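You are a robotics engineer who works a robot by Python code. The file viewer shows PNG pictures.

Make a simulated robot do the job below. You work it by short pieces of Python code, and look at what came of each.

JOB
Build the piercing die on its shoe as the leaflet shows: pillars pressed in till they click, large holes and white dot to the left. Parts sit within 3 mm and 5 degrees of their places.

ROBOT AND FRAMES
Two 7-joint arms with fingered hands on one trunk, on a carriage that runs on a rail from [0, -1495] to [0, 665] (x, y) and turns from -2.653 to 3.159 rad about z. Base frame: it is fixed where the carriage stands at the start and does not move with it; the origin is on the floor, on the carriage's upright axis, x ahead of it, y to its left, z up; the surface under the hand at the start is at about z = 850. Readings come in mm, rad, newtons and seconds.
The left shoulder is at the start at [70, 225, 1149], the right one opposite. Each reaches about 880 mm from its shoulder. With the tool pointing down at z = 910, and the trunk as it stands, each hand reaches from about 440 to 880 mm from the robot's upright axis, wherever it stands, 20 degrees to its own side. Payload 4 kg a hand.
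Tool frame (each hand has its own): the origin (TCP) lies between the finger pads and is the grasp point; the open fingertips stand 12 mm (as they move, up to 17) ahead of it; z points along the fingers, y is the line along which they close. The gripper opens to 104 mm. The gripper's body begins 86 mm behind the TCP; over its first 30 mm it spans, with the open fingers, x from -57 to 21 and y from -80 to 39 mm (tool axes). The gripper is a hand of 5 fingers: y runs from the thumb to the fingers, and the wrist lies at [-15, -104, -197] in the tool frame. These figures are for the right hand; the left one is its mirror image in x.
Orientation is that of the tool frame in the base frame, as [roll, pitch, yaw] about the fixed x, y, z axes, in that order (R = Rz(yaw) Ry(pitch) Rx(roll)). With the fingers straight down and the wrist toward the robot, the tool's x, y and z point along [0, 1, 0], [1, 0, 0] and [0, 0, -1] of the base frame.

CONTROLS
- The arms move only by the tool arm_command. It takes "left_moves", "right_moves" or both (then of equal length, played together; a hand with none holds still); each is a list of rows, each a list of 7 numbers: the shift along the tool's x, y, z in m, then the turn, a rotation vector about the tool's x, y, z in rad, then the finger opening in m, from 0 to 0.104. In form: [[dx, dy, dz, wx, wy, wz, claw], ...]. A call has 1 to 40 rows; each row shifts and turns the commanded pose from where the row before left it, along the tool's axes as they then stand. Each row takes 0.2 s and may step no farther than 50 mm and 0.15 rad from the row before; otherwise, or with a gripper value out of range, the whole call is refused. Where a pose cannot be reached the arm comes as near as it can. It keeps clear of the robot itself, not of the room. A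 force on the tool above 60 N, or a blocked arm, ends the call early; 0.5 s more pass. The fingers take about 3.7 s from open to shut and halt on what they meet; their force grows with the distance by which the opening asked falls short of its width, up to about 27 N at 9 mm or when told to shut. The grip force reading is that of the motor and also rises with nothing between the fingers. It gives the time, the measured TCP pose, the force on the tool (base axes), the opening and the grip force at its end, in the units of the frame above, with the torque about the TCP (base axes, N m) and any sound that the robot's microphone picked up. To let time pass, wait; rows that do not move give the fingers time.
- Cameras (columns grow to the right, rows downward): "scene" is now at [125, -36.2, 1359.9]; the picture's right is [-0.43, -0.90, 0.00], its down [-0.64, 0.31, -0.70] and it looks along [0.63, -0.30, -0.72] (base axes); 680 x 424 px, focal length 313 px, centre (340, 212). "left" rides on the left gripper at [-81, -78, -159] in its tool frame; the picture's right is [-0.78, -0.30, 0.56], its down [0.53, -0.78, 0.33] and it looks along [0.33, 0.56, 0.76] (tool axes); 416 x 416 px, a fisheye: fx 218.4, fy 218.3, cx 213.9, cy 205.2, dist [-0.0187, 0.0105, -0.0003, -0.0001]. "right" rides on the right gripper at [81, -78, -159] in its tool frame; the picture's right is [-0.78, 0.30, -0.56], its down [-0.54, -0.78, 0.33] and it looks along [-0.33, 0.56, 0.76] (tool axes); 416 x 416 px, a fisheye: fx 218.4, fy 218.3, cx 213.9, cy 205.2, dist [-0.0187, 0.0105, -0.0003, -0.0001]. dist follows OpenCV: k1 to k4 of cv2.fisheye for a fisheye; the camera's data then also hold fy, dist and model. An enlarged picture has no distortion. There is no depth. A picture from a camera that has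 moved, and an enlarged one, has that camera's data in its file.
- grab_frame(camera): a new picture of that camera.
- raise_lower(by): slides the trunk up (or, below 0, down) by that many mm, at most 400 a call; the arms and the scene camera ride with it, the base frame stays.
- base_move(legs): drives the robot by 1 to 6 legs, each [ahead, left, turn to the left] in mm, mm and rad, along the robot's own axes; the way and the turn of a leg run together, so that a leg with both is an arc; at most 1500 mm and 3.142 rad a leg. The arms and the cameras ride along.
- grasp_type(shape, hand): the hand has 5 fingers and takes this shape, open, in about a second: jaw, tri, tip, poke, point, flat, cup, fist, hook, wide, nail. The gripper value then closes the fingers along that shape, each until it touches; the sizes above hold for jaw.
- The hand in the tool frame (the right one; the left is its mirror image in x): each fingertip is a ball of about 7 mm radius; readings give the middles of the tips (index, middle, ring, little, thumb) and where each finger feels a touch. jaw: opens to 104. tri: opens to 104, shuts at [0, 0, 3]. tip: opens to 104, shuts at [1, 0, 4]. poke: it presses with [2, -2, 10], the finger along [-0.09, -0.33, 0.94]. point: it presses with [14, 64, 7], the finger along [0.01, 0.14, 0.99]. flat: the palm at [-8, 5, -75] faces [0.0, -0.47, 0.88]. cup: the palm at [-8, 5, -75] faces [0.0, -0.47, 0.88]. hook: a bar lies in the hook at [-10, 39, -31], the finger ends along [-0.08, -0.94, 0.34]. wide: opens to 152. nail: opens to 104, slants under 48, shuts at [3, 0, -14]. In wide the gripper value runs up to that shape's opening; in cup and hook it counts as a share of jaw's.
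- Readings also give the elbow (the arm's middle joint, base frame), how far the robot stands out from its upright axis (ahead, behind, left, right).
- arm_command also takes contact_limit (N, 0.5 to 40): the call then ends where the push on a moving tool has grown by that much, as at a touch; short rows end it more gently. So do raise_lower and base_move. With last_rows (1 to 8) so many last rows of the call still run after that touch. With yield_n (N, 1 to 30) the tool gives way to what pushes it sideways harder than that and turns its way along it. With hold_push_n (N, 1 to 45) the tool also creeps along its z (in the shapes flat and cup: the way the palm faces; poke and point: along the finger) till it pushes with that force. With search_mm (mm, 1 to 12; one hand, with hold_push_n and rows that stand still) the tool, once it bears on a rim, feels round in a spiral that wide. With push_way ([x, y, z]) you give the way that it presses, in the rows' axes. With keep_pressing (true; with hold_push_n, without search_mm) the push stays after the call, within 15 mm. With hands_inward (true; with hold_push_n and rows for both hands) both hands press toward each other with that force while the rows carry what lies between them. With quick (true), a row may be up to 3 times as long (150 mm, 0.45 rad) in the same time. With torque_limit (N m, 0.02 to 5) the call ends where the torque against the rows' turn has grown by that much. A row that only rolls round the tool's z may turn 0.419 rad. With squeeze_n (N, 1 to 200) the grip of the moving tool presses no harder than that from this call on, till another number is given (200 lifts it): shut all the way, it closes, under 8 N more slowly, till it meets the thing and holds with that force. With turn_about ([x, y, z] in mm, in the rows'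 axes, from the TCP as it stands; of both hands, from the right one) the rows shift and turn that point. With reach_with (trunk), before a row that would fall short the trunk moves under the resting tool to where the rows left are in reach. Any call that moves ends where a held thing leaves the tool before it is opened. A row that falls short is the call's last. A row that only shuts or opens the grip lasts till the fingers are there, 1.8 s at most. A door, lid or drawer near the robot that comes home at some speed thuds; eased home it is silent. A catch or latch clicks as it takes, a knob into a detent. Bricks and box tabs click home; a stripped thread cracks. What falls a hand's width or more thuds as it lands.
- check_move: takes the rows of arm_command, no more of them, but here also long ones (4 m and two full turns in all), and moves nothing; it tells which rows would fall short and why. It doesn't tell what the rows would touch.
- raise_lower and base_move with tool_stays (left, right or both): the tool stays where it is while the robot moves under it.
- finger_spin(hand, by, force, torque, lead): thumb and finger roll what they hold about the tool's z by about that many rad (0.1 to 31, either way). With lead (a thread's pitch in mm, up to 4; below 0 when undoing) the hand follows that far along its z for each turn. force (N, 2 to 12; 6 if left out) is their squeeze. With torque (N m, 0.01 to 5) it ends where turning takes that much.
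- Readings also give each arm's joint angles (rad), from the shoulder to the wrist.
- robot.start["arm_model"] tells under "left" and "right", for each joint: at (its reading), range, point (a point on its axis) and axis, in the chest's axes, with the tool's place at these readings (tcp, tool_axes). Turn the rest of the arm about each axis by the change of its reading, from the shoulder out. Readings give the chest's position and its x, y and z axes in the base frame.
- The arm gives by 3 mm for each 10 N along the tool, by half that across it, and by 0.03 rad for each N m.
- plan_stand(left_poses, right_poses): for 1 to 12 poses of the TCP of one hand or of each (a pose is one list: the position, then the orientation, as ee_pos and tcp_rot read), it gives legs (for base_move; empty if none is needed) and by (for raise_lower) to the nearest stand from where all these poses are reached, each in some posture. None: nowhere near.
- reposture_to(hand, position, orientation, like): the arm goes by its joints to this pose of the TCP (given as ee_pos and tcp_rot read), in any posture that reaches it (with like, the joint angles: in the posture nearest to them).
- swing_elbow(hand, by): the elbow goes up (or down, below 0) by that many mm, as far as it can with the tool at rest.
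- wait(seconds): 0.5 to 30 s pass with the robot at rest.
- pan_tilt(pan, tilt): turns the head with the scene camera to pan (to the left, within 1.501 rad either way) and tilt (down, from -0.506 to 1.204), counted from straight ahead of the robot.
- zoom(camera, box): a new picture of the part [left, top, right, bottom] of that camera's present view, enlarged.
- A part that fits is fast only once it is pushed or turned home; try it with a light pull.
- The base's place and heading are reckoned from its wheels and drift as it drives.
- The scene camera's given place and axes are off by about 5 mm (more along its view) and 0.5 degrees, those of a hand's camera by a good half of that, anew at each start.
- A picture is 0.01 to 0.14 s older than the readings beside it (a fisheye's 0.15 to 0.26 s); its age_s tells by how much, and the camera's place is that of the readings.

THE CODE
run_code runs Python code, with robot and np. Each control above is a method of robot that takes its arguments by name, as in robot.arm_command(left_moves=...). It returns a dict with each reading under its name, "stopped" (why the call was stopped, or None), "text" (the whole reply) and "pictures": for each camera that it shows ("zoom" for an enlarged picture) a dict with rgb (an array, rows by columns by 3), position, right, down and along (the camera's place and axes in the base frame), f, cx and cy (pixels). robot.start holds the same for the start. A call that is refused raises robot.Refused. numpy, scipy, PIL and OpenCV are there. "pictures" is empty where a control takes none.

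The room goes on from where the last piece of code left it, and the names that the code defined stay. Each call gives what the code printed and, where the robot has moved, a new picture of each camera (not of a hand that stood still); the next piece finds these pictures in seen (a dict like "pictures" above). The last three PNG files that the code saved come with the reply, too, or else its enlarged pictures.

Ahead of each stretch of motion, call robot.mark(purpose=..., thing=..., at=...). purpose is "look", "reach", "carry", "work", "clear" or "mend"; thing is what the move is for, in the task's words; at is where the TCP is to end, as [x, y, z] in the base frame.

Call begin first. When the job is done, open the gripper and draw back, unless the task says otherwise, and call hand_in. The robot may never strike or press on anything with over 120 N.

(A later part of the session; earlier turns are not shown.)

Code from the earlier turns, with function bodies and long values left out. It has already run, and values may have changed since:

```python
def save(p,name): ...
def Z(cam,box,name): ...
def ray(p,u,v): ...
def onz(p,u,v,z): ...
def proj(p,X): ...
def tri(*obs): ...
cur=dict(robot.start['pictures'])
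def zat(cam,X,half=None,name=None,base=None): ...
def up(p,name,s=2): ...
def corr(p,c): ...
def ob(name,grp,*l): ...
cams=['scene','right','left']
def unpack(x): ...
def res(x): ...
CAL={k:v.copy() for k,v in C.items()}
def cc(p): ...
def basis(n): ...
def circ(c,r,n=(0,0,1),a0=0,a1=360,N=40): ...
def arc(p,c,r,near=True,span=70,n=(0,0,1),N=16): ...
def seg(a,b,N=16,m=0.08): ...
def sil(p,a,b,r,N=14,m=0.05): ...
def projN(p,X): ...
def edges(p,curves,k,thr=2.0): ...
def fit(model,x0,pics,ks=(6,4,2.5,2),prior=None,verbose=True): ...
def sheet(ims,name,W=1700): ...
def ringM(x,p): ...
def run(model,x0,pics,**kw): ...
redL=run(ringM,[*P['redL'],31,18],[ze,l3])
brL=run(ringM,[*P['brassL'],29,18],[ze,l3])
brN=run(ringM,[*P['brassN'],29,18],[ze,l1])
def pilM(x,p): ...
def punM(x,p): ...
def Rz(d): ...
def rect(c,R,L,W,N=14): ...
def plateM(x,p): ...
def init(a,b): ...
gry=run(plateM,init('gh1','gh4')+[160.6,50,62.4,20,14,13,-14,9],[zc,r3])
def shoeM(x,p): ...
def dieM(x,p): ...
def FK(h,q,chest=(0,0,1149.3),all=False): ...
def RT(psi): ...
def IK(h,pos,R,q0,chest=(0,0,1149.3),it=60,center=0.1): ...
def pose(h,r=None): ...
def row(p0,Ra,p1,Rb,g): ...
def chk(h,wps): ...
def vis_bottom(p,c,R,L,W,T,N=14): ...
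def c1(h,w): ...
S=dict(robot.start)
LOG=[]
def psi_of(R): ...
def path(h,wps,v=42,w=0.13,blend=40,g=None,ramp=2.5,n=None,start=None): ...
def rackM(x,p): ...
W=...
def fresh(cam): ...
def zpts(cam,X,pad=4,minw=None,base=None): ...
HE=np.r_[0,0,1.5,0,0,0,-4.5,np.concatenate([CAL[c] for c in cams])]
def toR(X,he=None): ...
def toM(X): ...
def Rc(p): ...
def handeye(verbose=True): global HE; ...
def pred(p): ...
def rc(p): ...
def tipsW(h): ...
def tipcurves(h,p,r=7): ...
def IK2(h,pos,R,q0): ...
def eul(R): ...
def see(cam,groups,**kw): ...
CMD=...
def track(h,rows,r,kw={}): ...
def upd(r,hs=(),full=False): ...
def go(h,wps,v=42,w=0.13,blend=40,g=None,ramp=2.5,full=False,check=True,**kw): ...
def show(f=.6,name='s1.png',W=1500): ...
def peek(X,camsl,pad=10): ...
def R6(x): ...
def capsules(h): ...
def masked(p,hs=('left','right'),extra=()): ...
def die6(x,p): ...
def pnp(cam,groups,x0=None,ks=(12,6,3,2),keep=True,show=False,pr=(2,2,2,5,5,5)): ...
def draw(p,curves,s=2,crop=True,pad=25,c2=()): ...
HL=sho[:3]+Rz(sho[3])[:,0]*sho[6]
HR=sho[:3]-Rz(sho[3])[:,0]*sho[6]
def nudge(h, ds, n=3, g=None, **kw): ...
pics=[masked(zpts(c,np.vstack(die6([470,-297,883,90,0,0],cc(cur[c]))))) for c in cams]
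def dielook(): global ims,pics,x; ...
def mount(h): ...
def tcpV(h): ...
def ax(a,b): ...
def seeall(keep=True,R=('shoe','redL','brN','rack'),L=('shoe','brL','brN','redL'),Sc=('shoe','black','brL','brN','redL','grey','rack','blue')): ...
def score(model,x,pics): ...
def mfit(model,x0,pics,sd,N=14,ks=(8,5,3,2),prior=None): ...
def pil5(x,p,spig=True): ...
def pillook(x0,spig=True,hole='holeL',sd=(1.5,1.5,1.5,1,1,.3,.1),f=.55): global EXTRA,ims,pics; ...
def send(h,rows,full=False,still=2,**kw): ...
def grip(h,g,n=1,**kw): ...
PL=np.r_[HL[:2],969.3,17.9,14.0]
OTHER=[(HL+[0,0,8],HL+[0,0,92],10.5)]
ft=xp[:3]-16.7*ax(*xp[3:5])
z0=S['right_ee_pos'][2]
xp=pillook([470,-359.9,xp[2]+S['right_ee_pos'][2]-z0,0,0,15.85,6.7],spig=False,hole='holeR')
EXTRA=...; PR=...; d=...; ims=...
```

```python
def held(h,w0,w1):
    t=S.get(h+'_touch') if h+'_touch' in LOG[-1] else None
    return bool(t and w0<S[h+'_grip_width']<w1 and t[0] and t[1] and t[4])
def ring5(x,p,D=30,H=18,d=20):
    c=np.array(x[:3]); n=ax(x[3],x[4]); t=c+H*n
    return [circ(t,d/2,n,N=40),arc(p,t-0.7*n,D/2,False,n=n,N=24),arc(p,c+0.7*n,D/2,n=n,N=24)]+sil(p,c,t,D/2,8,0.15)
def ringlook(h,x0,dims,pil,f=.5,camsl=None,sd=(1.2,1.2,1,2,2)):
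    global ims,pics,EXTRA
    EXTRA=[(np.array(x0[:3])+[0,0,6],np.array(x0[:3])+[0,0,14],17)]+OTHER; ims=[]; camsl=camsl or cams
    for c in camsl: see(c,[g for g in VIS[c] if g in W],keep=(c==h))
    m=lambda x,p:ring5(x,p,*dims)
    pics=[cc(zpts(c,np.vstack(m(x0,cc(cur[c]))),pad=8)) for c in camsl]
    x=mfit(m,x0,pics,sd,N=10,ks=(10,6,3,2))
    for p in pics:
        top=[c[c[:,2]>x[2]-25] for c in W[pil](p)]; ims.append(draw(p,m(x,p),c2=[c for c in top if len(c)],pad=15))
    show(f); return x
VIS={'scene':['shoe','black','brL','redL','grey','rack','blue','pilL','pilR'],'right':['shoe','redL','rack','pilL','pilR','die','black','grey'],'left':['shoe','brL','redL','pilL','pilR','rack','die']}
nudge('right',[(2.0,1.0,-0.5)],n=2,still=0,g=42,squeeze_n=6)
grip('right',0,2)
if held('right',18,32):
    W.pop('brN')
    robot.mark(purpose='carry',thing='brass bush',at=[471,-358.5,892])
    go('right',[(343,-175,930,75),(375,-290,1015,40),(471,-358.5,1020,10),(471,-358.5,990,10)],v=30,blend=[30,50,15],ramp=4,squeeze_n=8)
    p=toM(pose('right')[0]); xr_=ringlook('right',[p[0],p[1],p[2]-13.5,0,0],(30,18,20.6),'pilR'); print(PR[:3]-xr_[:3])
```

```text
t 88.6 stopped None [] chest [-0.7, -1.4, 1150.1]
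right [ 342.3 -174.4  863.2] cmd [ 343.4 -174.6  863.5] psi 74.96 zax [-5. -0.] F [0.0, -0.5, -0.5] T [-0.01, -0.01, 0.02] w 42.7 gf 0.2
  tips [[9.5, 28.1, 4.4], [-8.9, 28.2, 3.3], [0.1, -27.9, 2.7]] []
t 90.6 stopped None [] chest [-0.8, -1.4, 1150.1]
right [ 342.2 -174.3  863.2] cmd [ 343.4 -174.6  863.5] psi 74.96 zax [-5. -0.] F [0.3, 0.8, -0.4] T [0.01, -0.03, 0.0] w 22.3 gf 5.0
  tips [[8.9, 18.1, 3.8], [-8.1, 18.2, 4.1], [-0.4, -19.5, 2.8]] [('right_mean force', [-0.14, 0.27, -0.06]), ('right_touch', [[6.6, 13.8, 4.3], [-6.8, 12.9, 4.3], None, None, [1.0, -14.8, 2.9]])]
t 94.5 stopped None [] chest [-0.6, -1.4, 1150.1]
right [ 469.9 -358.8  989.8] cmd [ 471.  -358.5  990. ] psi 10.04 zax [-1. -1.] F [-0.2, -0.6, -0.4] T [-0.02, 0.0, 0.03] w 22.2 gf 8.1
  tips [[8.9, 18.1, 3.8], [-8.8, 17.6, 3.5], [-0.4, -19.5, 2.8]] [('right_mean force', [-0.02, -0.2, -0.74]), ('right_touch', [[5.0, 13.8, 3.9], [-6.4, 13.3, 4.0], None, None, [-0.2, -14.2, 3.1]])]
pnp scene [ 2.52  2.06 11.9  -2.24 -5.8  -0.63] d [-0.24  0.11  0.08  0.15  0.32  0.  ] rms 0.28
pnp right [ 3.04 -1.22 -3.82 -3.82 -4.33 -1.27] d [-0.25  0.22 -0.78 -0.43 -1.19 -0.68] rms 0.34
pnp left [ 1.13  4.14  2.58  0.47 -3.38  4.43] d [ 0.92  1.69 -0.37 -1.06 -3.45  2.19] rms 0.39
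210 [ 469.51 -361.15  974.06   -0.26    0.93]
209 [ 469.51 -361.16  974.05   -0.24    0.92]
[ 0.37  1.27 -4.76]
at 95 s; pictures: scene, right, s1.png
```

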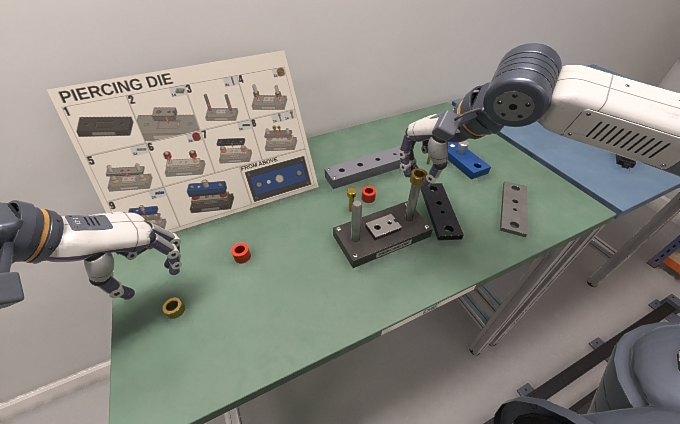

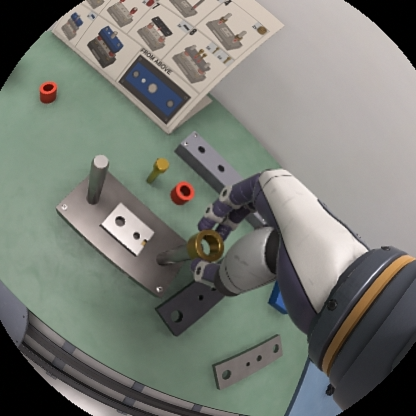

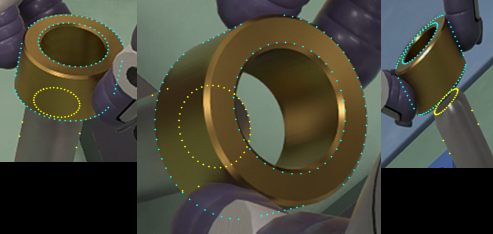

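```python
z0=S['right_ee_pos'][2]
nudge('right',[(0.4,1.0,-3),(0.4,0.8,-14),(0.4,0.8,-92),(0.4,0.8,-102)],n=[2,4,16,4],contact_limit=4)
print('ring bottom',xr_[2]+S['right_ee_pos'][2]-z0)
ims=[];p=toM(pose('right')[0]);peek([p+[0,0,80],p-[0,0,30]],['right','scene','left'],pad=12);show(.4)
```

```text
t 100.6 stopped stopped in row 28 (right hand): the force on the tool changed by as much as was asked; the commanded pose now lies on the row's line, as far along as the tool got ["stopped in row 28 (right hand): the force on the tool changed by as much as was asked; the commanded pose now lies on the row's line, as far along as the tool got"] chest [-0.8, -1.4, 1150.1]
right [ 470.8 -357.4  889.7] cmd [ 470.8 -357.4  889.7] psi 10.04 zax [-3. -4.] F [0.9, -0.7, 0.9] T [0.0, 0.06, 0.0] w 22.2 gf 7.4
  tips [[8.9, 18.1, 3.8], [-8.1, 17.8, 4.1], [-0.4, -19.5, 2.8]] [('right_mean force', [0.94, -0.02, 3.01]), ('right_touch', [[6.2, 14.4, 4.1], [-5.2, 12.7, 3.8], None, None, [1.1, -14.3, 2.9]])]
ring bottom 873.9578507051144
at 101 s; pictures: scene, right, s1.png
```

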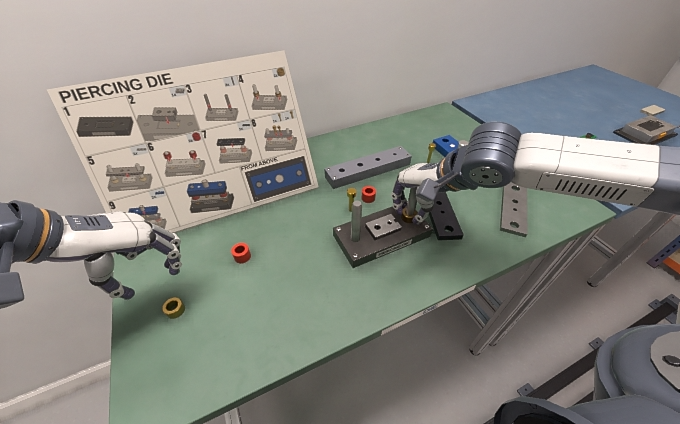

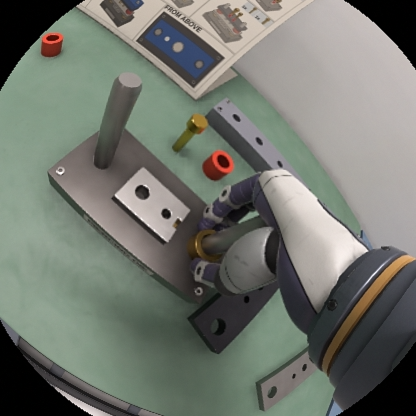

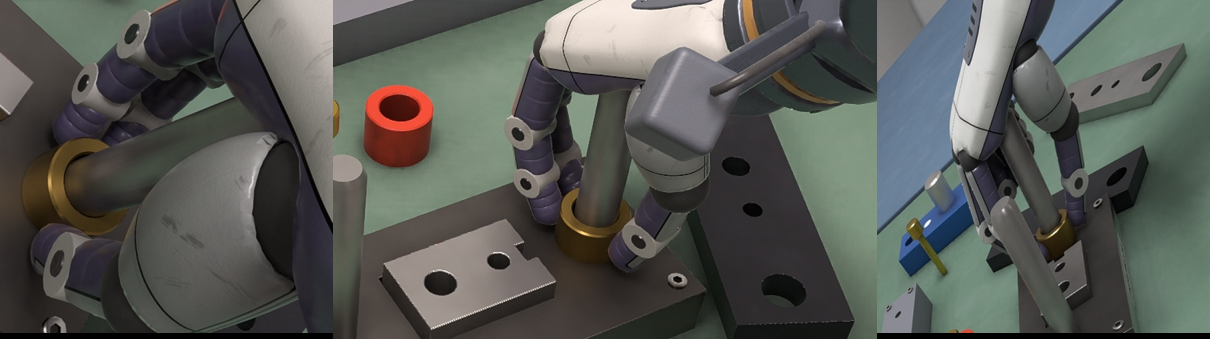

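```python
def go2(L,Rr,still=2,**kw):
    a=path('left',start=CMD['left'],**L); b=path('right',start=CMD['right'],**Rr); n=max(len(a),len(b))
    a=path('left',start=CMD['left'],n=n,**L); b=path('right',start=CMD['right'],n=n,**Rr)
    a+=[[0]*6+[a[-1][6]]]*still; b+=[[0]*6+[b[-1][6]]]*still
    t=robot.check_move(left_moves=a,right_moves=b)['text'].split('\n')[0]
    if 'every row' not in t: raise RuntimeError(t)
    r=robot.arm_command(left_moves=a,right_moves=b,**kw); track('left',a,r,kw); track('right',b,r,kw); return upd(r,['left','right'])
robot.mark(purpose='clear',thing='brass bush',at=[471,-358,1005])
grip('right',42,1)
handeye(False); B=toR(brL[:3]); Gp=toR(gry[:3]); print(B,Gp,HE[:7])
robot.mark(purpose='reach',thing='brass bush',at=[B[0],B[1],863])
go2(dict(wps=[(B[0],B[1],900,-70),(B[0],B[1],863,-70)],g=48,ramp=3),dict(wps=[(471,-358,1015,10),(Gp[0],Gp[1]+30,1005,40),(Gp[0],Gp[1],900,42.3)],v=32,blend=[22,50],g=lambda x:42 if x[1]>-380 else 64,ramp=3))
def ringtool(h,x0,dims):
    # ring on the bench, measured in the hand camera; returns its offset from the TCP in base axes
    global ims
    fresh(h); p=rc(zpts(h,circ(x0[:3],20),pad=12,base=corr(cur[h],pred(cur[h])))); B=toR(x0[:3]); zt=toR([x0[0],x0[1],848.2])[2]
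    m=lambda y,p:ring5([y[0],y[1],y[2],0,0],p,*dims); y=mfit(m,[B[0],B[1],zt],[p],(1.2,1.2,.3),N=6,ks=(10,6,3,2),prior=[20,20,.3]); ims=[draw(p,m(y,p),pad=60)]; show(.4)
    return y-pose(h)[0]
d=ringtool('left',brL,(30,18,20.6)); print(d)
```

```text
t 102.2 stopped None [] chest [-0.7, -1.2, 1150.1]
right [ 470.8 -357.3  889.8] cmd [ 470.8 -357.4  889.7] psi 10.04 zax [-3. -4.] F [1.2, -0.2, 2.4] T [0.01, 0.06, -0.01] w 40.7 gf 0.1
  tips [[9.6, 28.1, 3.6], [-7.5, 27.6, 4.5], [-0.2, -29.1, 2.2]] [('right_mean force', [0.45, 0.17, 1.68])]
[479.83 104.4  867.31] [ 413.13 -603.13  859.49] [ 1.3   1.29  1.39 -0.09 -0.05  2.84 -3.84]
t 106.1 stopped None [] chest [-0.6, -1.4, 1149.9]
left [480.3 105.3 864.6] cmd [479.8 104.4 863. ] psi -69.89 zax [-1. -3.] F [0.0, -0.5, 0.3] T [-0.02, -0.02, 0.0] w 47.3 gf 0.2
  tips [[-8.6, 31.2, 4.4], [8.2, 31.1, 4.8], [-0.4, -32.9, 3.6]] [('left_mean force', [0.09, -0.25, -0.1])]
right [ 412.7 -602.9  898.7] cmd [ 413.1 -603.1  900. ] psi 42.07 zax [ 1. -0.] F [-0.7, 1.0, -0.3] T [-0.02, 0.0, -0.01] w 65.4 gf 0.1
  tips [[7.8, 39.2, 3.9], [-9.5, 38.9, 4.3], [-0.1, -40.2, 3.0]] [('right_mean force', [0.03, -0.13, -0.07])]
71 [480.65 103.28 848.95]
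70 [480.59 103.3  849.05]
[  0.35  -2.02 -15.65]
at 106 s; pictures: scene, right, left, s1.png
```

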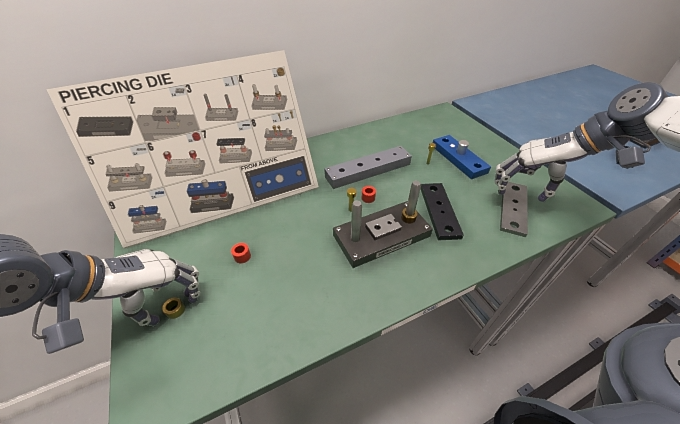

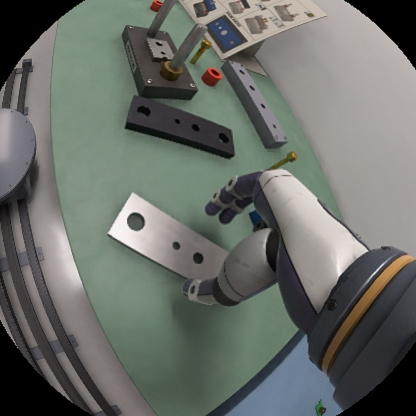

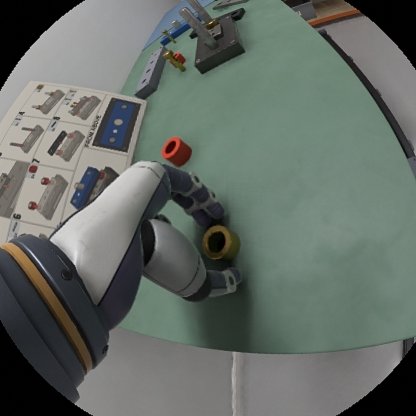

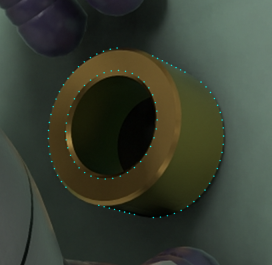

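```python
nudge('left',[(0.3,-1.5,-1.6)],n=2,still=0,g=42,squeeze_n=6)
grip('left',0,2)
if held('left',18,32):
    W.pop('brL'); T=toR(PL[:3])
    robot.mark(purpose='carry',thing='brass bush',at=[T[0],T[1],889])
    go('left',[(480,103,940,-70),(472,-90,1020,-50),(T[0],T[1],1020,-35),(T[0],T[1],990,-35)],v=32,blend=[35,50,15],ramp=4,squeeze_n=8)
    OTHER.append((HR+[0,0,6],HR+[0,0,12],17))
    p=toM(pose('left')[0]); xr_=ringlook('left',[p[0],p[1],p[2]-13.5,0,0],(30,18,20.6),'pilL'); print(PL[:3]-xr_[:3])
```

```text
t 107.0 stopped None [] chest [-0.7, -1.4, 1149.9]
left [478.8 103.8 862.3] cmd [480.1 102.9 861.4] psi -69.89 zax [-2. -1.] F [0.3, 1.2, 1.1] T [-0.01, -0.01, -0.01] w 41.8 gf 0.1
  tips [[-8.7, 28.2, 4.0], [8.3, 28.2, 3.5], [0.0, -28.7, 3.0]] []
t 108.8 stopped None [] chest [-0.7, -1.4, 1149.9]
left [478.8 103.9 862.3] cmd [480.1 102.9 861.4] psi -69.89 zax [-2. -1.] F [0.3, -0.2, 0.5] T [0.0, -0.02, -0.02] w 24.3 gf 4.3
  tips [[-8.1, 17.5, 3.9], [8.1, 18.0, 3.8], [-0.1, -21.0, 3.3]] [('left_mean force', [-0.17, -0.09, 0.15]), ('left_touch', [[-6.2, 11.3, 4.1], [7.2, 13.3, 4.8], None, None, [1.1, -15.3, 2.8]])]
t 113.0 stopped None [] chest [-0.6, -1.5, 1150.1]
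left [ 470.7 -234.   990.8] cmd [ 471.1 -234.3  990. ] psi -35.05 zax [-2.  1.] F [-0.3, -0.3, -1.0] T [-0.01, -0.01, 0.0] w 21.3 gf 7.9
  tips [[-9.2, 15.8, 3.6], [9.0, 18.5, 3.2], [-0.1, -21.0, 3.3]] [('left_mean force', [-0.12, -0.12, -0.8]), ('left_touch', [[-7.1, 10.9, 3.2], [7.1, 13.5, 3.9], None, None, [0.9, -15.8, 2.9]])]
pnp scene [ 2.68  1.99 11.94 -2.39 -5.82 -0.51] d [-0.09  0.04  0.12 -0.    0.3   0.11] rms 0.25
pnp right [ 2.33  1.28 -3.96 -4.2  -3.9  -2.97] d [ 0.67  1.93  0.02 -0.82 -0.02 -2.3 ] rms 0.29
pnp left [ 0.95  2.38  2.36  2.03 -0.54  3.18] d [-0.33  0.73 -0.03  0.49 -0.53  0.92] rms 0.32
94 [ 471.13 -234.09  975.91    2.57    0.92]
92 [ 471.16 -234.09  975.87    2.54    0.9 ]
[-1.16 -1.27 -6.61]
at 113 s; pictures: scene, left, s1.png
```

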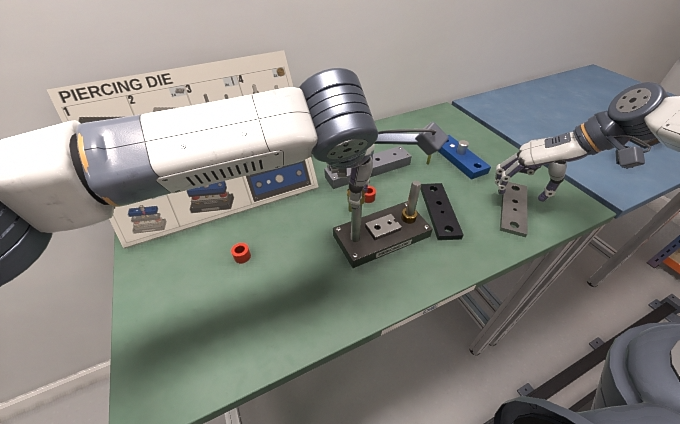

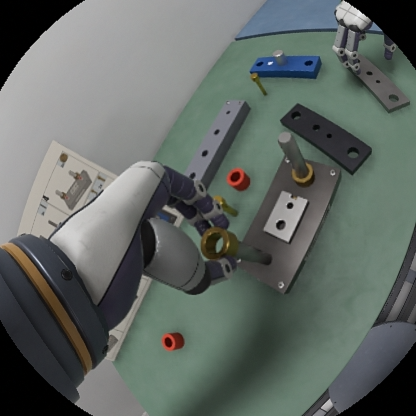

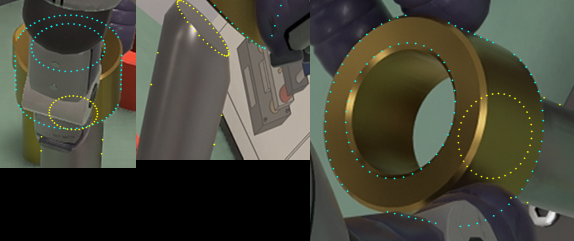

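```python
z0=S['left_ee_pos'][2]
nudge('left',[(-1.1,-1.2,-4.5),(-1.1,-1.2,-16),(-1.1,-1.2,-94),(-1.1,-1.2,-103.5)],n=[2,4,16,4],contact_limit=4)
rb=xr_[2]+S['left_ee_pos'][2]-z0; print('ring bottom',rb)
if rb<876:
    OTHER.append((HL+[0,0,6],HL+[0,0,12],17)); EXTRA=OTHER
    robot.mark(purpose='clear',thing='brass bush',at=[470,-235,1005])
    grip('left',42,1)
    handeye(False); B=toR(redL[:3])
    robot.mark(purpose='reach',thing='red bush',at=[B[0],B[1],960])
    c=CMD['left'][0]
    go('left',[(c[0],c[1],1015,-35),(B[0]-10,B[1]-30,1005,-80),(B[0],B[1],960,-85)],v=32,blend=[22,30],g=lambda x:42 if x[1]<-215 else 50,ramp=3)
    ims=[]
    for c in cams: see(c,[g for g in VIS[c] if g in W],keep=c!='scene')
    handeye(False)
    peek(np.array([HL+[0,20,0],HR-[0,20,0],HL+[0,0,100],HR+[0,0,100]]),['scene','left']); show(.4)
```

```text
t 118.7 stopped None [] chest [-0.3, 0.4, 1149.3]
left [ 470.  -235.5  889. ] cmd [ 470.  -235.5  886.5] psi -35.05 zax [-3.  1.] F [-2.2, 1.7, 1.1] T [0.0, 0.03, -0.01] w 21.4 gf 7.6
  tips [[-8.1, 16.0, 4.0], [8.4, 16.5, 4.7], [-0.1, -21.0, 3.3]] [('left_mean force', [-2.05, 1.06, 1.24]), ('left_touch', [[-5.7, 10.6, 4.0], [6.7, 11.9, 4.4], None, None, [0.7, -15.6, 3.2]])]
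ring bottom 874.1063951636918
t 120.1 stopped None [] chest [-0.0, 0.3, 1149.3]
left [ 472.  -235.6  888. ] cmd [ 470.  -235.5  886.5] psi -35.05 zax [-2.  1.] F [-0.1, 1.6, 1.5] T [0.0, 0.02, 0.02] w 41.4 gf 0.0
  tips [[-8.1, 26.0, 4.3], [8.4, 28.3, 4.0], [-0.2, -29.1, 3.4]] [('left_mean force', [-0.8, 0.53, 1.42]), ('left_touch', [[-15.4, 31.9, 3.5], None, None, None, None])]
t 123.6 stopped None [] chest [-0.6, -0.6, 1149.5]
left [545.  -23.4 958.6] cmd [542.1 -24.5 960. ] psi -84.84 zax [-0.  5.] F [0.6, -0.6, 0.5] T [0.01, 0.0, 0.02] w 48.6 gf 0.0
  tips [[-9.2, 32.0, 4.1], [8.7, 32.1, 4.6], [-0.4, -33.4, 2.2]] [('left_mean force', [-0.1, 0.17, 0.3])]
pnp scene [ 2.43  1.93 11.99 -2.45 -5.65 -0.77] d [-0.33 -0.01  0.17 -0.07  0.46 -0.14] rms 0.23
pnp right [ 2.45  1.37 -3.77 -4.2  -4.13 -2.54] d [ 0.65  2.07  0.13 -0.81 -0.25 -1.86] rms 0.30
pnp left [0.19 1.9  2.04 2.37 0.42 3.3 ] d [ 0.09 -0.17 -1.15  0.7   0.5   0.84] rms 0.34
at 124 s; pictures: scene, left, s1.png
```

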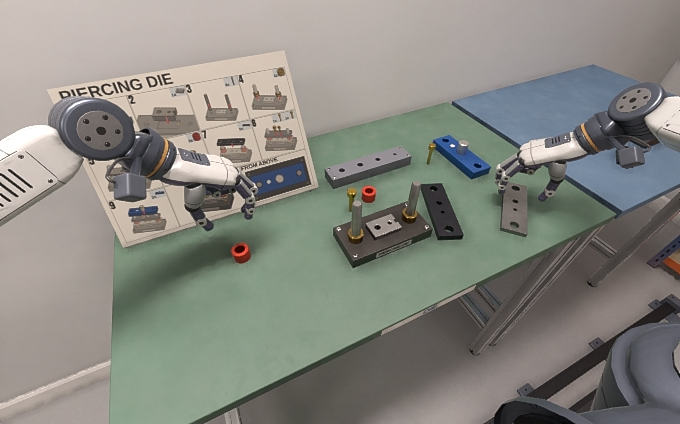

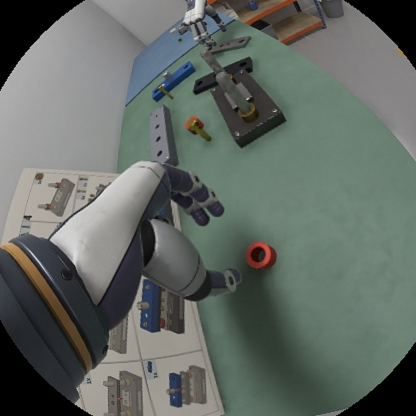

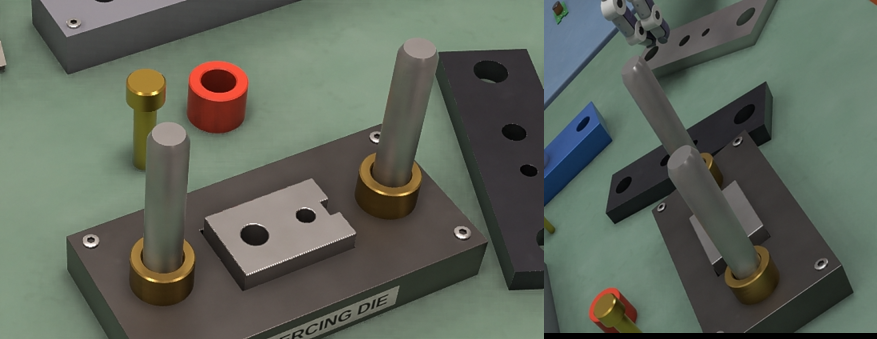

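```python
def tilt(psi,deg): return list(np.radians(deg)*RT(psi)[:2,0])
p,R=tcpV('right'); print('plate - tcp',gry[:3]-p,'psi',psi_of(R),'reading',pose('right')[0],'toR',toR(p),toR(gry[:3]))
Gp=toR(gry[:3]); ps=gry[3]+90+np.degrees(HE[5]/1000)
robot.mark(purpose='reach',thing='grey plate',at=[Gp[0],Gp[1],860])
go('right',[(Gp[0],Gp[1],870,ps,*tilt(ps,-1.1))],v=12,ramp=1.5,g=60,still=0)
nudge('right',[(0,0,-13)],n=9,contact_limit=3)
upd(robot.wait(seconds=0.5),['right'])
see('right',['grey','black','shoe','rack'],keep=False)
p,R=tcpV('right'); print('plate in tool',R.T@(gry[:3]-p),'psi',psi_of(R)-90-gry[3])
ims=[];peek(toM(tipsW('right')[[0,1,4]]),['right','scene'],pad=12);show(.4)
```

```text
plate - tcp [ -0.66   1.18 -39.64] psi 41.88607566438374 reading [ 412.5 -603.4  898.2] toR [ 412.58 -604.05  898.96] [ 411.92 -602.88  859.49]
t 124.8 stopped None [] chest [-0.6, -0.7, 1149.5]
right [ 412.7 -602.5  869. ] cmd [ 411.9 -602.9  870. ] psi 42.01 zax [18. 12.] F [-1.1, 0.3, -0.9] T [-0.03, 0.02, -0.03] w 60.9 gf 0.1
  tips [[9.4, 36.8, 3.5], [-8.0, 36.6, 4.5], [-0.1, -38.5, 3.0]] []
t 126.7 stopped stopped in row 7 (right hand): the force on the tool changed by as much as was asked; the commanded pose now lies on the row's line, as far along as the tool got ["stopped in row 7 (right hand): the force on the tool changed by as much as was asked; the commanded pose now lies on the row's line, as far along as the tool got"] chest [-0.7, -0.7, 1149.4]
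right [ 411.2 -602.9  863.3] cmd [ 411.2 -602.9  863.3] psi 42.01 zax [17. 10.] F [-0.1, -0.2, -0.2] T [-0.02, -0.03, -0.01] w 58.8 gf 0.0
  tips [[9.4, 36.8, 3.5], [-8.0, 36.6, 4.5], [0.0, -37.7, 2.1]] []
t 127.2 stopped None [] chest [-0.7, -0.5, 1149.5]
right [ 411.7 -603.9  863.1] cmd [ 411.2 -602.9  863.3] psi 42.01 zax [15. 10.] F [-0.4, -0.2, 0.8] T [-0.05, 0.03, -0.02] w 61.4 gf 0.1
  tips [[9.4, 36.8, 3.5], [-8.0, 36.6, 4.5], [0.0, -37.8, 3.2]] [('right_mean force', [0.19, 0.07, 0.6]), ('right_touch', [None, None, None, None, [3.9, -42.9, 12.4]])]
pnp right [ 1.52  0.06 -4.42 -6.15 -3.9  -1.04] d [-0.7  -0.04 -0.71 -2.67 -0.07 -0.16] rms 0.23
plate in tool [0.79 1.39 3.24] psi -0.32652876195675873
at 127 s; pictures: scene, right, s1.png
```

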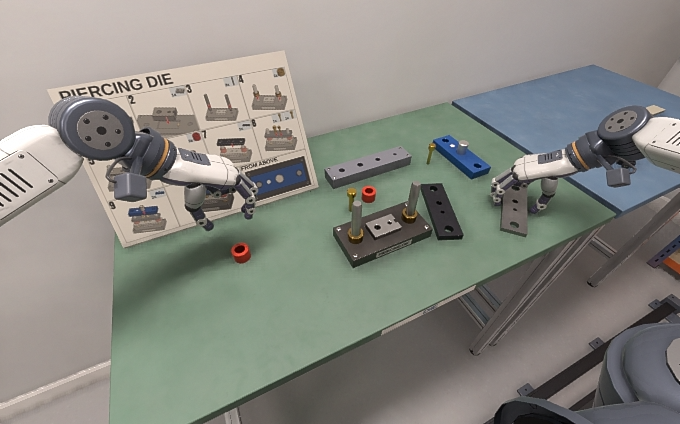

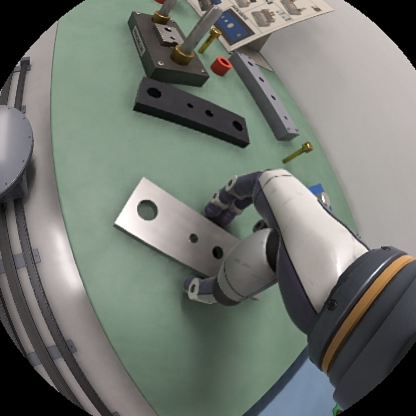

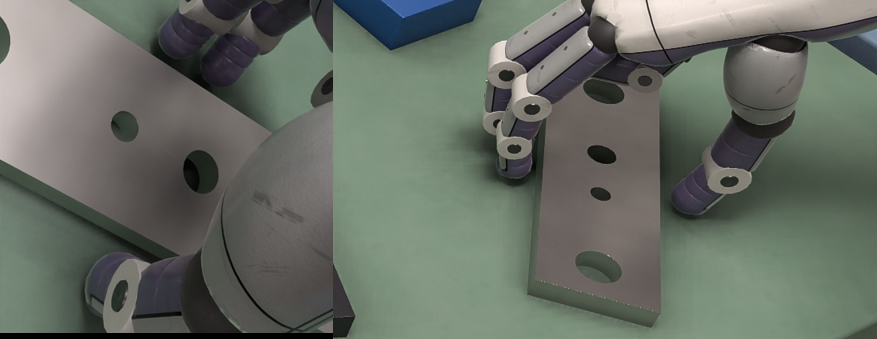

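```python
th=np.radians(1.4)/3
send('right',[[0.0002,0.0004,0,th,0,-0.0015,0.054]]*3+[[0,0,0,0,0,0,0.054]]*3,still=0,hold_push_n=5)
send('right',[[0,0,0,0,0,0,0.0]]*3,still=0,hold_push_n=5,squeeze_n=6)
see('right',['black','shoe','rack'],keep=False); see('scene',['black','shoe','rack','blue'],keep=False)
def plate6(x,p,g,T,bot=True):
    c=np.array(x[:3]);R=R6(x);e=R[:,0];n=R[:,2]
    o=rect(c,R,g[4],g[5],24)+[circ(c+e*g[6],g[7]/2,n,N=36),circ(c-e*g[6],g[7]/2,n,N=36)]
    if len(g)>8: o+=[circ(c+e*g[8],g[9]/2,n,N=20),circ(c+e*g[10],g[11]/2,n,N=20)]
    return o
def platelook(x0,g,T,camsl=cams,f=.5,sd=(1,1,1,1,1,1),tops=True,N=8):
    global ims,pics
    m=lambda x,p:plate6(x,p,g,T); ims=[]
    pics=[cc(masked(zpts(c,np.vstack(m(x0,None)),pad=6))) for c in camsl]
    x=mfit(m,x0,pics,sd,N=N,ks=(12,7,4,2))
    for p in pics: ims.append(draw(p,m(x,p),c2=[circ(PL[:3],7),circ(PR[:3],7)] if tops else [],pad=15))
    show(f); return x
xg=platelook([*gry[:4],0,0],gry,10,['scene','right'],tops=False)
p,R=tcpV('right'); print('plate in tool',R.T@(xg[:3]-p))
```

```text
t 128.7 stopped None [] chest [0.2, 0.6, 1149.0]
right [ 413.4 -602.5  861.3] cmd [ 413.4 -602.5  861.3] psi 42.47 zax [ 6. -1.] F [-0.7, -1.5, 4.8] T [0.08, -0.01, -0.02] w 54.6 gf 0.0
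  tips [[8.7, 32.3, 4.2], [-9.2, 36.0, 4.2], [0.3, -35.9, 3.5]] [('right_mean force', [-1.01, -0.49, 4.62]), ('right_touch', [[12.5, 34.3, 11.7], [-11.8, 34.1, 12.1], None, None, [4.2, -40.4, 12.5]])]
t 130.4 stopped None [] chest [0.5, 0.7, 1149.0]
right [ 413.7 -602.2  861.6] cmd [ 413.7 -602.2  861.6] psi 42.47 zax [ 6. -1.] F [1.1, -0.7, 5.5] T [0.1, -0.02, -0.02] w 45.6 gf 6.2
  tips [[9.2, 29.1, 4.4], [-9.0, 29.1, 3.4], [-0.2, -32.5, 3.4]] [('right_mean force', [0.47, -0.54, 5.18]), ('right_touch', [[10.0, 27.4, 8.7], [-8.9, 23.3, 3.5], None, None, [0.6, -28.9, 4.8]])]
pnp right [ 2.74  0.38 -3.07 -6.34 -3.77 -0.15] d [ 0.56  0.3   0.61 -2.86  0.08  0.72] rms 0.25
pnp scene [ 2.54  2.23 12.   -2.14 -5.74 -0.71] d [-0.22  0.28  0.19  0.24  0.38 -0.08] rms 0.22
267 [ 410.81 -605.23  858.16  -47.71    0.04   -0.13]
267 [ 410.81 -605.23  858.16  -47.71    0.04   -0.13]
plate in tool [ 0.4  -0.35  2.42]
at 130 s; pictures: scene, right, s1.png
```

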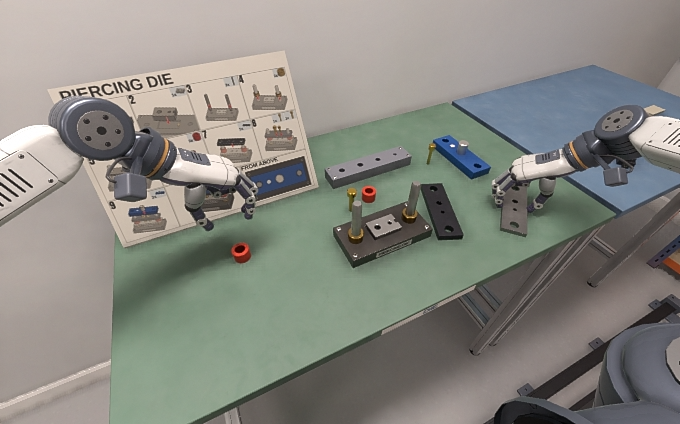

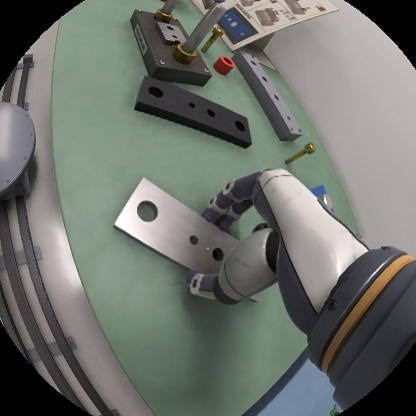

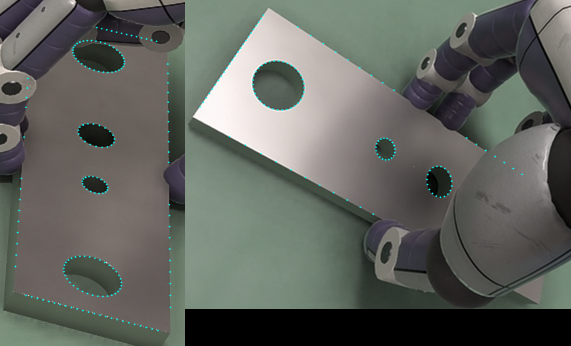

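```python
robot.mark(purpose='carry',thing='grey plate',at=[471,-296.5,905])
nudge('right',[(0,0,3),(0,0,12)],n=[3,4],squeeze_n=9,still=3)
EXTRA=OTHER
see('right',['black','shoe','rack'],keep=False); see('scene',['black','shoe','rack','blue'],keep=False)
xg=platelook(xg+[0,0,9 if S['right_ft_force'][2]<-3 else 0,0,0,0],gry,10,['scene','right'],tops=False,sd=(1,1,2,1,1.5,1.5))
p,R=tcpV('right'); print('plate in tool',R.T@(xg[:3]-p))
```

```text
t 132.5 stopped None [] chest [0.4, -0.4, 1150.2]
right [ 412.3 -604.4  871.7] cmd [ 413.7 -602.2  873.6] psi 42.58 zax [ 2. -3.] F [0.9, -0.1, -6.5] T [-0.02, -0.01, -0.02] w 44.4 gf 8.9
  tips [[9.0, 28.8, 4.4], [-9.0, 29.1, 3.4], [-0.2, -32.5, 3.4]] [('right_mean force', [-0.23, -0.21, -5.35]), ('right_touch', [[8.5, 23.8, 4.0], [-9.4, 23.9, 4.2], None, None, [-0.3, -26.3, 2.8]])]
pnp right [ 1.8  -1.16 -4.29 -5.45 -2.67 -0.81] d [-0.4  -1.25 -0.59 -1.98  1.18  0.05] rms 0.22
pnp scene [ 2.48  2.08 12.1  -2.28 -5.67 -0.84] d [-0.28  0.13  0.28  0.1   0.46 -0.2 ] rms 0.22
279 [ 410.81 -606.87  866.7   -47.97   -0.44    0.14]
279 [ 410.81 -606.87  866.7   -47.97   -0.44    0.14]
plate in tool [ 0.55 -0.45  3.23]
at 133 s; pictures: scene, right, s1.png
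```

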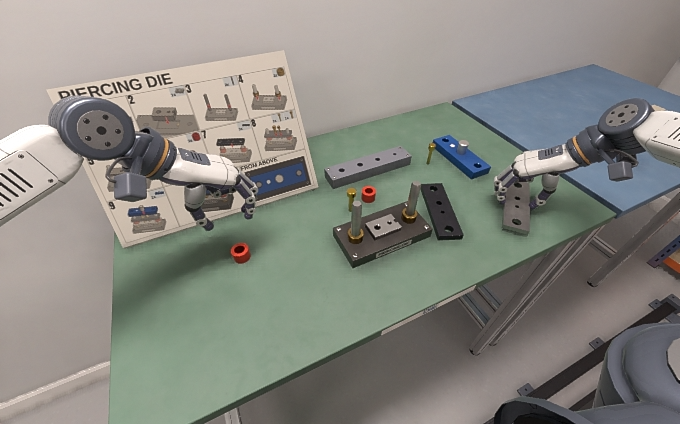

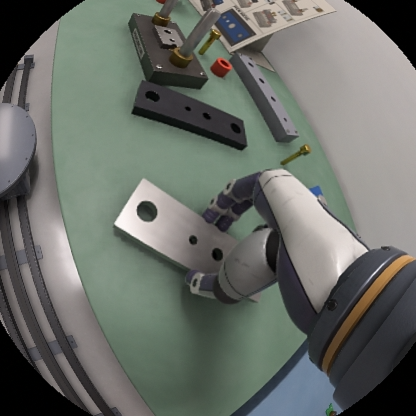

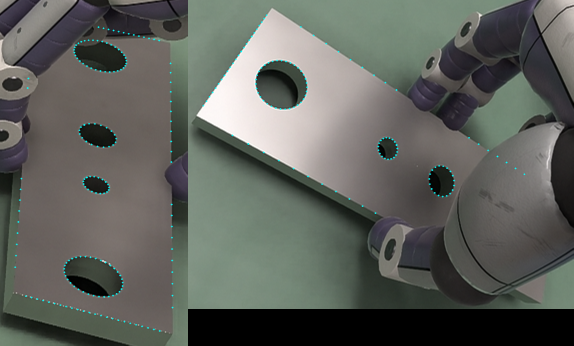

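```python
def inhand(g,T,x0=None):
    # plate pose in the tool frame from the hand camera alone
    fresh('right'); p,R=pose('right'); b=rc(cur['right'])
    m=lambda x,q:[p+(c*[1,-1,-1])@R.T for c in plate6(x,q,g,T)]
    x0=np.array([0.5,0.4,-3.2,180,0,0]) if x0 is None else x0
    CAL['right']=pred(cur['right']); z=masked(zpts('right',np.vstack(m(x0,None)),pad=4,base=b))
    return fit(m,x0,[rc(z)],ks=(8,5,3,2),verbose=False)
a=inhand(gry,10); print(a)
upd(robot.wait(seconds=2.5),['right'])
b=inhand(gry,10,a); print(b,b-a)
print(S['right_joint angles'])
wp=[(413,-600,930,44),(425,-520,1005,100),(471,-330,1008,170),(471,-296.5,1008,180),(471,-296.5,992,180)]
rows=path('right',wp,v=22,w=0.09,blend=[30,50,15,8],ramp=4,start=CMD['right']); print(len(rows),robot.check_move(right_moves=rows)['text'])
ims=[np.zeros((8,8,3),'uint8')];show(1)
```

```text
[ -0.88  -0.    -5.29 179.57   0.15   0.01]
t 135.0 stopped None [] chest [0.5, -0.5, 1150.2]
right [ 412.4 -604.3  871.4] cmd [ 413.7 -602.2  873.6] psi 42.58 zax [ 2. -3.] F [0.1, 0.2, -5.3] T [0.01, 0.0, -0.01] w 44.5 gf 9.4
  tips [[9.0, 28.8, 4.4], [-9.0, 29.1, 3.4], [-0.2, -32.5, 3.4]] [('right_mean force', [0.02, 0.07, -5.53]), ('right_touch', [[7.6, 24.1, 4.0], [-8.4, 24.2, 3.9], None, None, [-0.4, -26.1, 1.7]])]
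[ -0.78  -0.05  -5.33 179.57   0.18  -0.04] [ 0.11 -0.05 -0.04  0.    0.03 -0.05]
[1.164, 1.665, -1.464, 1.349, 2.33, -1.045, -1.339]
33 every row is in reach
right fingertips at the last pose, as now bent (base frame): [[441.0, -304.0, 984.0], [441.0, -287.0, 984.0], [475.0, -271.0, 1053.0], [476.0, -259.0, 1059.0], [502.0, -296.0, 985.0]]
at 135 s; pictures: scene, s1.png
```

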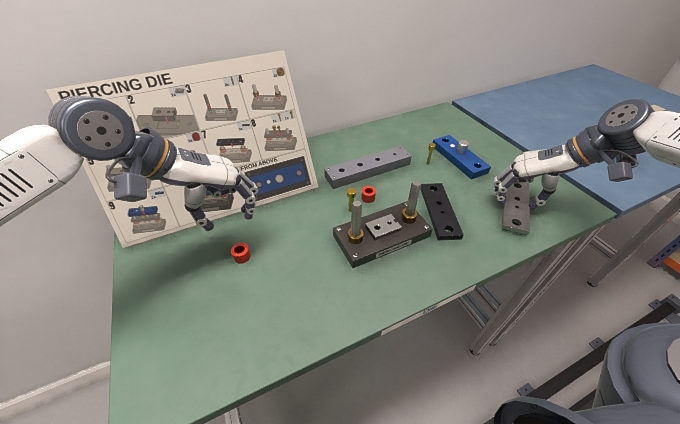

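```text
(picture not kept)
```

```python
W.pop('grey')
send('right',rows,still=3); print(S['right_joint angles'])
def plateover(g,T,zoff=3.2,N=8,**kw):
    global EXTRA
    p=toM(pose('right')[0]); z=p[2]-zoff
    EXTRA=OTHER+[((x,p[1]-70,z-T/2),(x,p[1]+70,z-T/2),15) for x in(455,470,485)]
    for c in cams: see(c,[g_ for g_ in VIS[c] if g_ in W],keep=c=='right')
    x=platelook([p[0],p[1],z,90,0,0],g,T,N=N,**kw); e=R6(x)[:,0]; n=R6(x)[:,2]
    a=x[:3]+e*62.3-n*T; b=x[:3]-e*62.3-n*T; print('left hole - pillar',a-PL[:3],'right',b-PR[:3]); pv,R=tcpV('right'); print('in tool',R.T@(x[:3]-pv)); return x
xg=plateover(gry,10)
```

```text
t 142.4 stopped None [] chest [0.6, -0.2, 1149.8]
right [ 470.2 -295.5  988.3] cmd [ 471.  -296.5  992. ] psi -179.72 zax [-7.  3.] F [0.1, 0.4, -6.0] T [-0.02, 0.0, 0.04] w 44.6 gf 9.4
  tips [[9.4, 28.8, 3.9], [-9.0, 29.1, 3.4], [1.9, -31.8, 3.3]] [('right_mean force', [-0.15, -0.22, -5.45]), ('right_touch', [[9.4, 23.4, 3.7], [-9.0, 23.3, 4.1], None, None, [1.3, -26.1, 2.6]])]
[1.897, 0.799, -1.958, 1.504, 2.211, -1.958, -2.445]
pnp scene [ 2.41  2.05 11.97 -2.27 -5.6  -0.78] d [-0.35  0.11  0.15  0.11  0.53 -0.14] rms 0.29
pnp right [ 2.34 -4.88 -3.2  -3.57 -7.01 -3.12] d [ 0.83 -1.07  0.    0.07 -3.   -2.2 ] rms 0.37
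pnp left [ 0.14  2.34  3.63 -0.82 -0.6   5.01] d [ 0.13 -0.12  0.71 -2.66 -0.56  2.35] rms 0.36
432 [ 470.82 -298.93  984.34   89.33    2.99   -0.05]
432 [ 470.82 -298.93  984.34   89.33    2.99   -0.05]
left hole - pillar [ 1.6  -0.84  8.31] right [ 0.22 -0.74  1.8 ]
in tool [ 0.84 -0.63  3.35]
at 142 s; pictures: scene, right, s1.png
```

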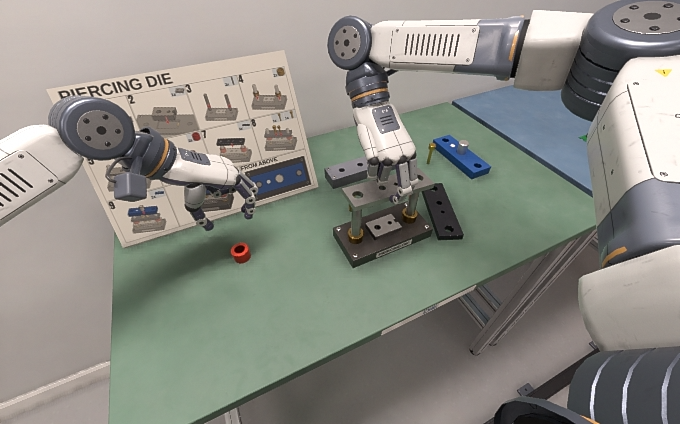

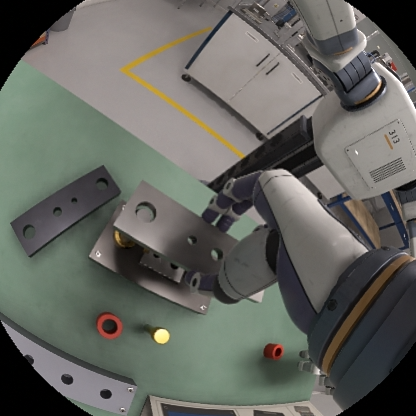

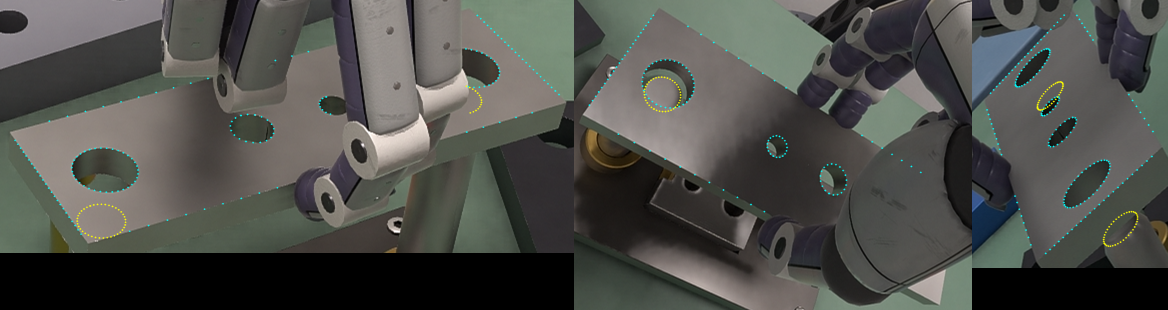

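```python
nudge('right',[(-0.9,1.4,-2.0,0.63,-2.9,0)],n=5)
xg=plateover(gry,10)
```

```text
t 143.9 stopped None [] chest [0.6, -0.2, 1149.8]
right [ 469.5 -294.1  984.8] cmd [ 470.1 -295.1  990. ] psi -179.58 zax [ -7. -51.] F [0.4, -0.1, -4.7] T [0.05, -0.01, 0.0] w 44.6 gf 8.7
  tips [[9.4, 28.8, 3.9], [-9.0, 29.1, 3.4], [0.4, -32.2, 3.0]] [('right_mean force', [0.46, 0.28, -5.61]), ('right_touch', [[9.1, 24.4, 4.1], [-10.0, 24.1, 4.2], None, None, [0.5, -25.6, 3.6]])]
pnp scene [ 2.15  2.08 11.95 -2.26 -5.48 -0.97] d [-0.61  0.13  0.13  0.12  0.64 -0.34] rms 0.30
pnp right [ 2.39 -4.94 -3.91 -5.88 -5.46 -1.65] d [ 0.89 -1.19 -0.8  -2.31 -1.5  -0.77] rms 0.37
pnp left [ 0.15  2.62  3.67 -0.69 -0.38  4.62] d [ 0.13  0.16  0.75 -2.53 -0.34  1.96] rms 0.37
351 [ 470.22 -297.23  982.32   90.3     0.3    -0.29]
351 [ 470.22 -297.23  982.32   90.3     0.3    -0.28]
left hole - pillar [-0.02  0.48  3.34] right [0.72 0.41 2.7 ]
in tool [ 0.45 -0.58  3.19]
at 144 s; pictures: scene, right, s1.png
```

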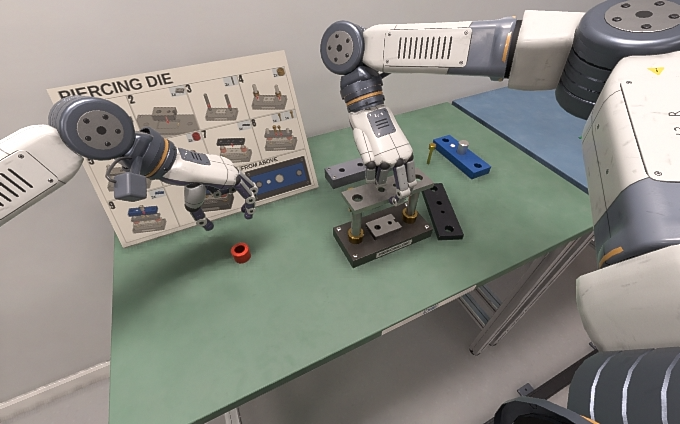

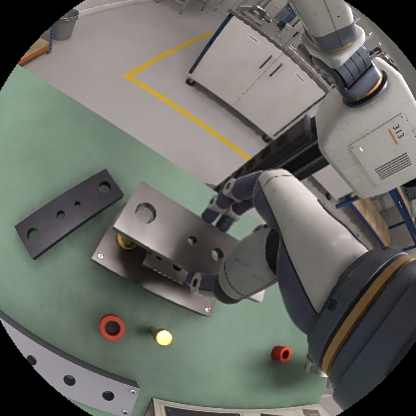

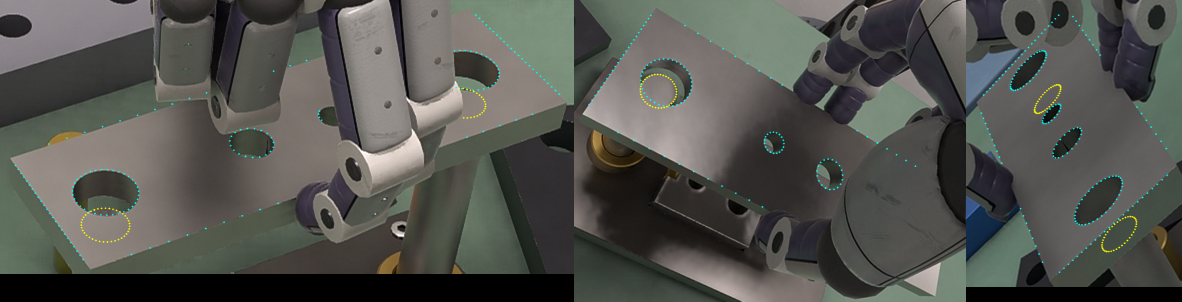

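```python
ims=[];X=np.array([PL[:3]+[0,0,20],PL[:3]+[0,0,95],PL[:3]+[-30,-30,60],PL[:3]+[25,-20,60]])
vv={c:cc(zpts(c,X,pad=6)) for c in('scene','left')}
for c,p in vv.items(): ims.append(draw(p,sil(p,PL[:3],PL[:3]+[0,0,78],9,20)+[circ(PL[:3]+[0,0,81.5],7)],crop=False,s=1))
show(1)
```

```text
at 144 s; pictures: s1.png
```

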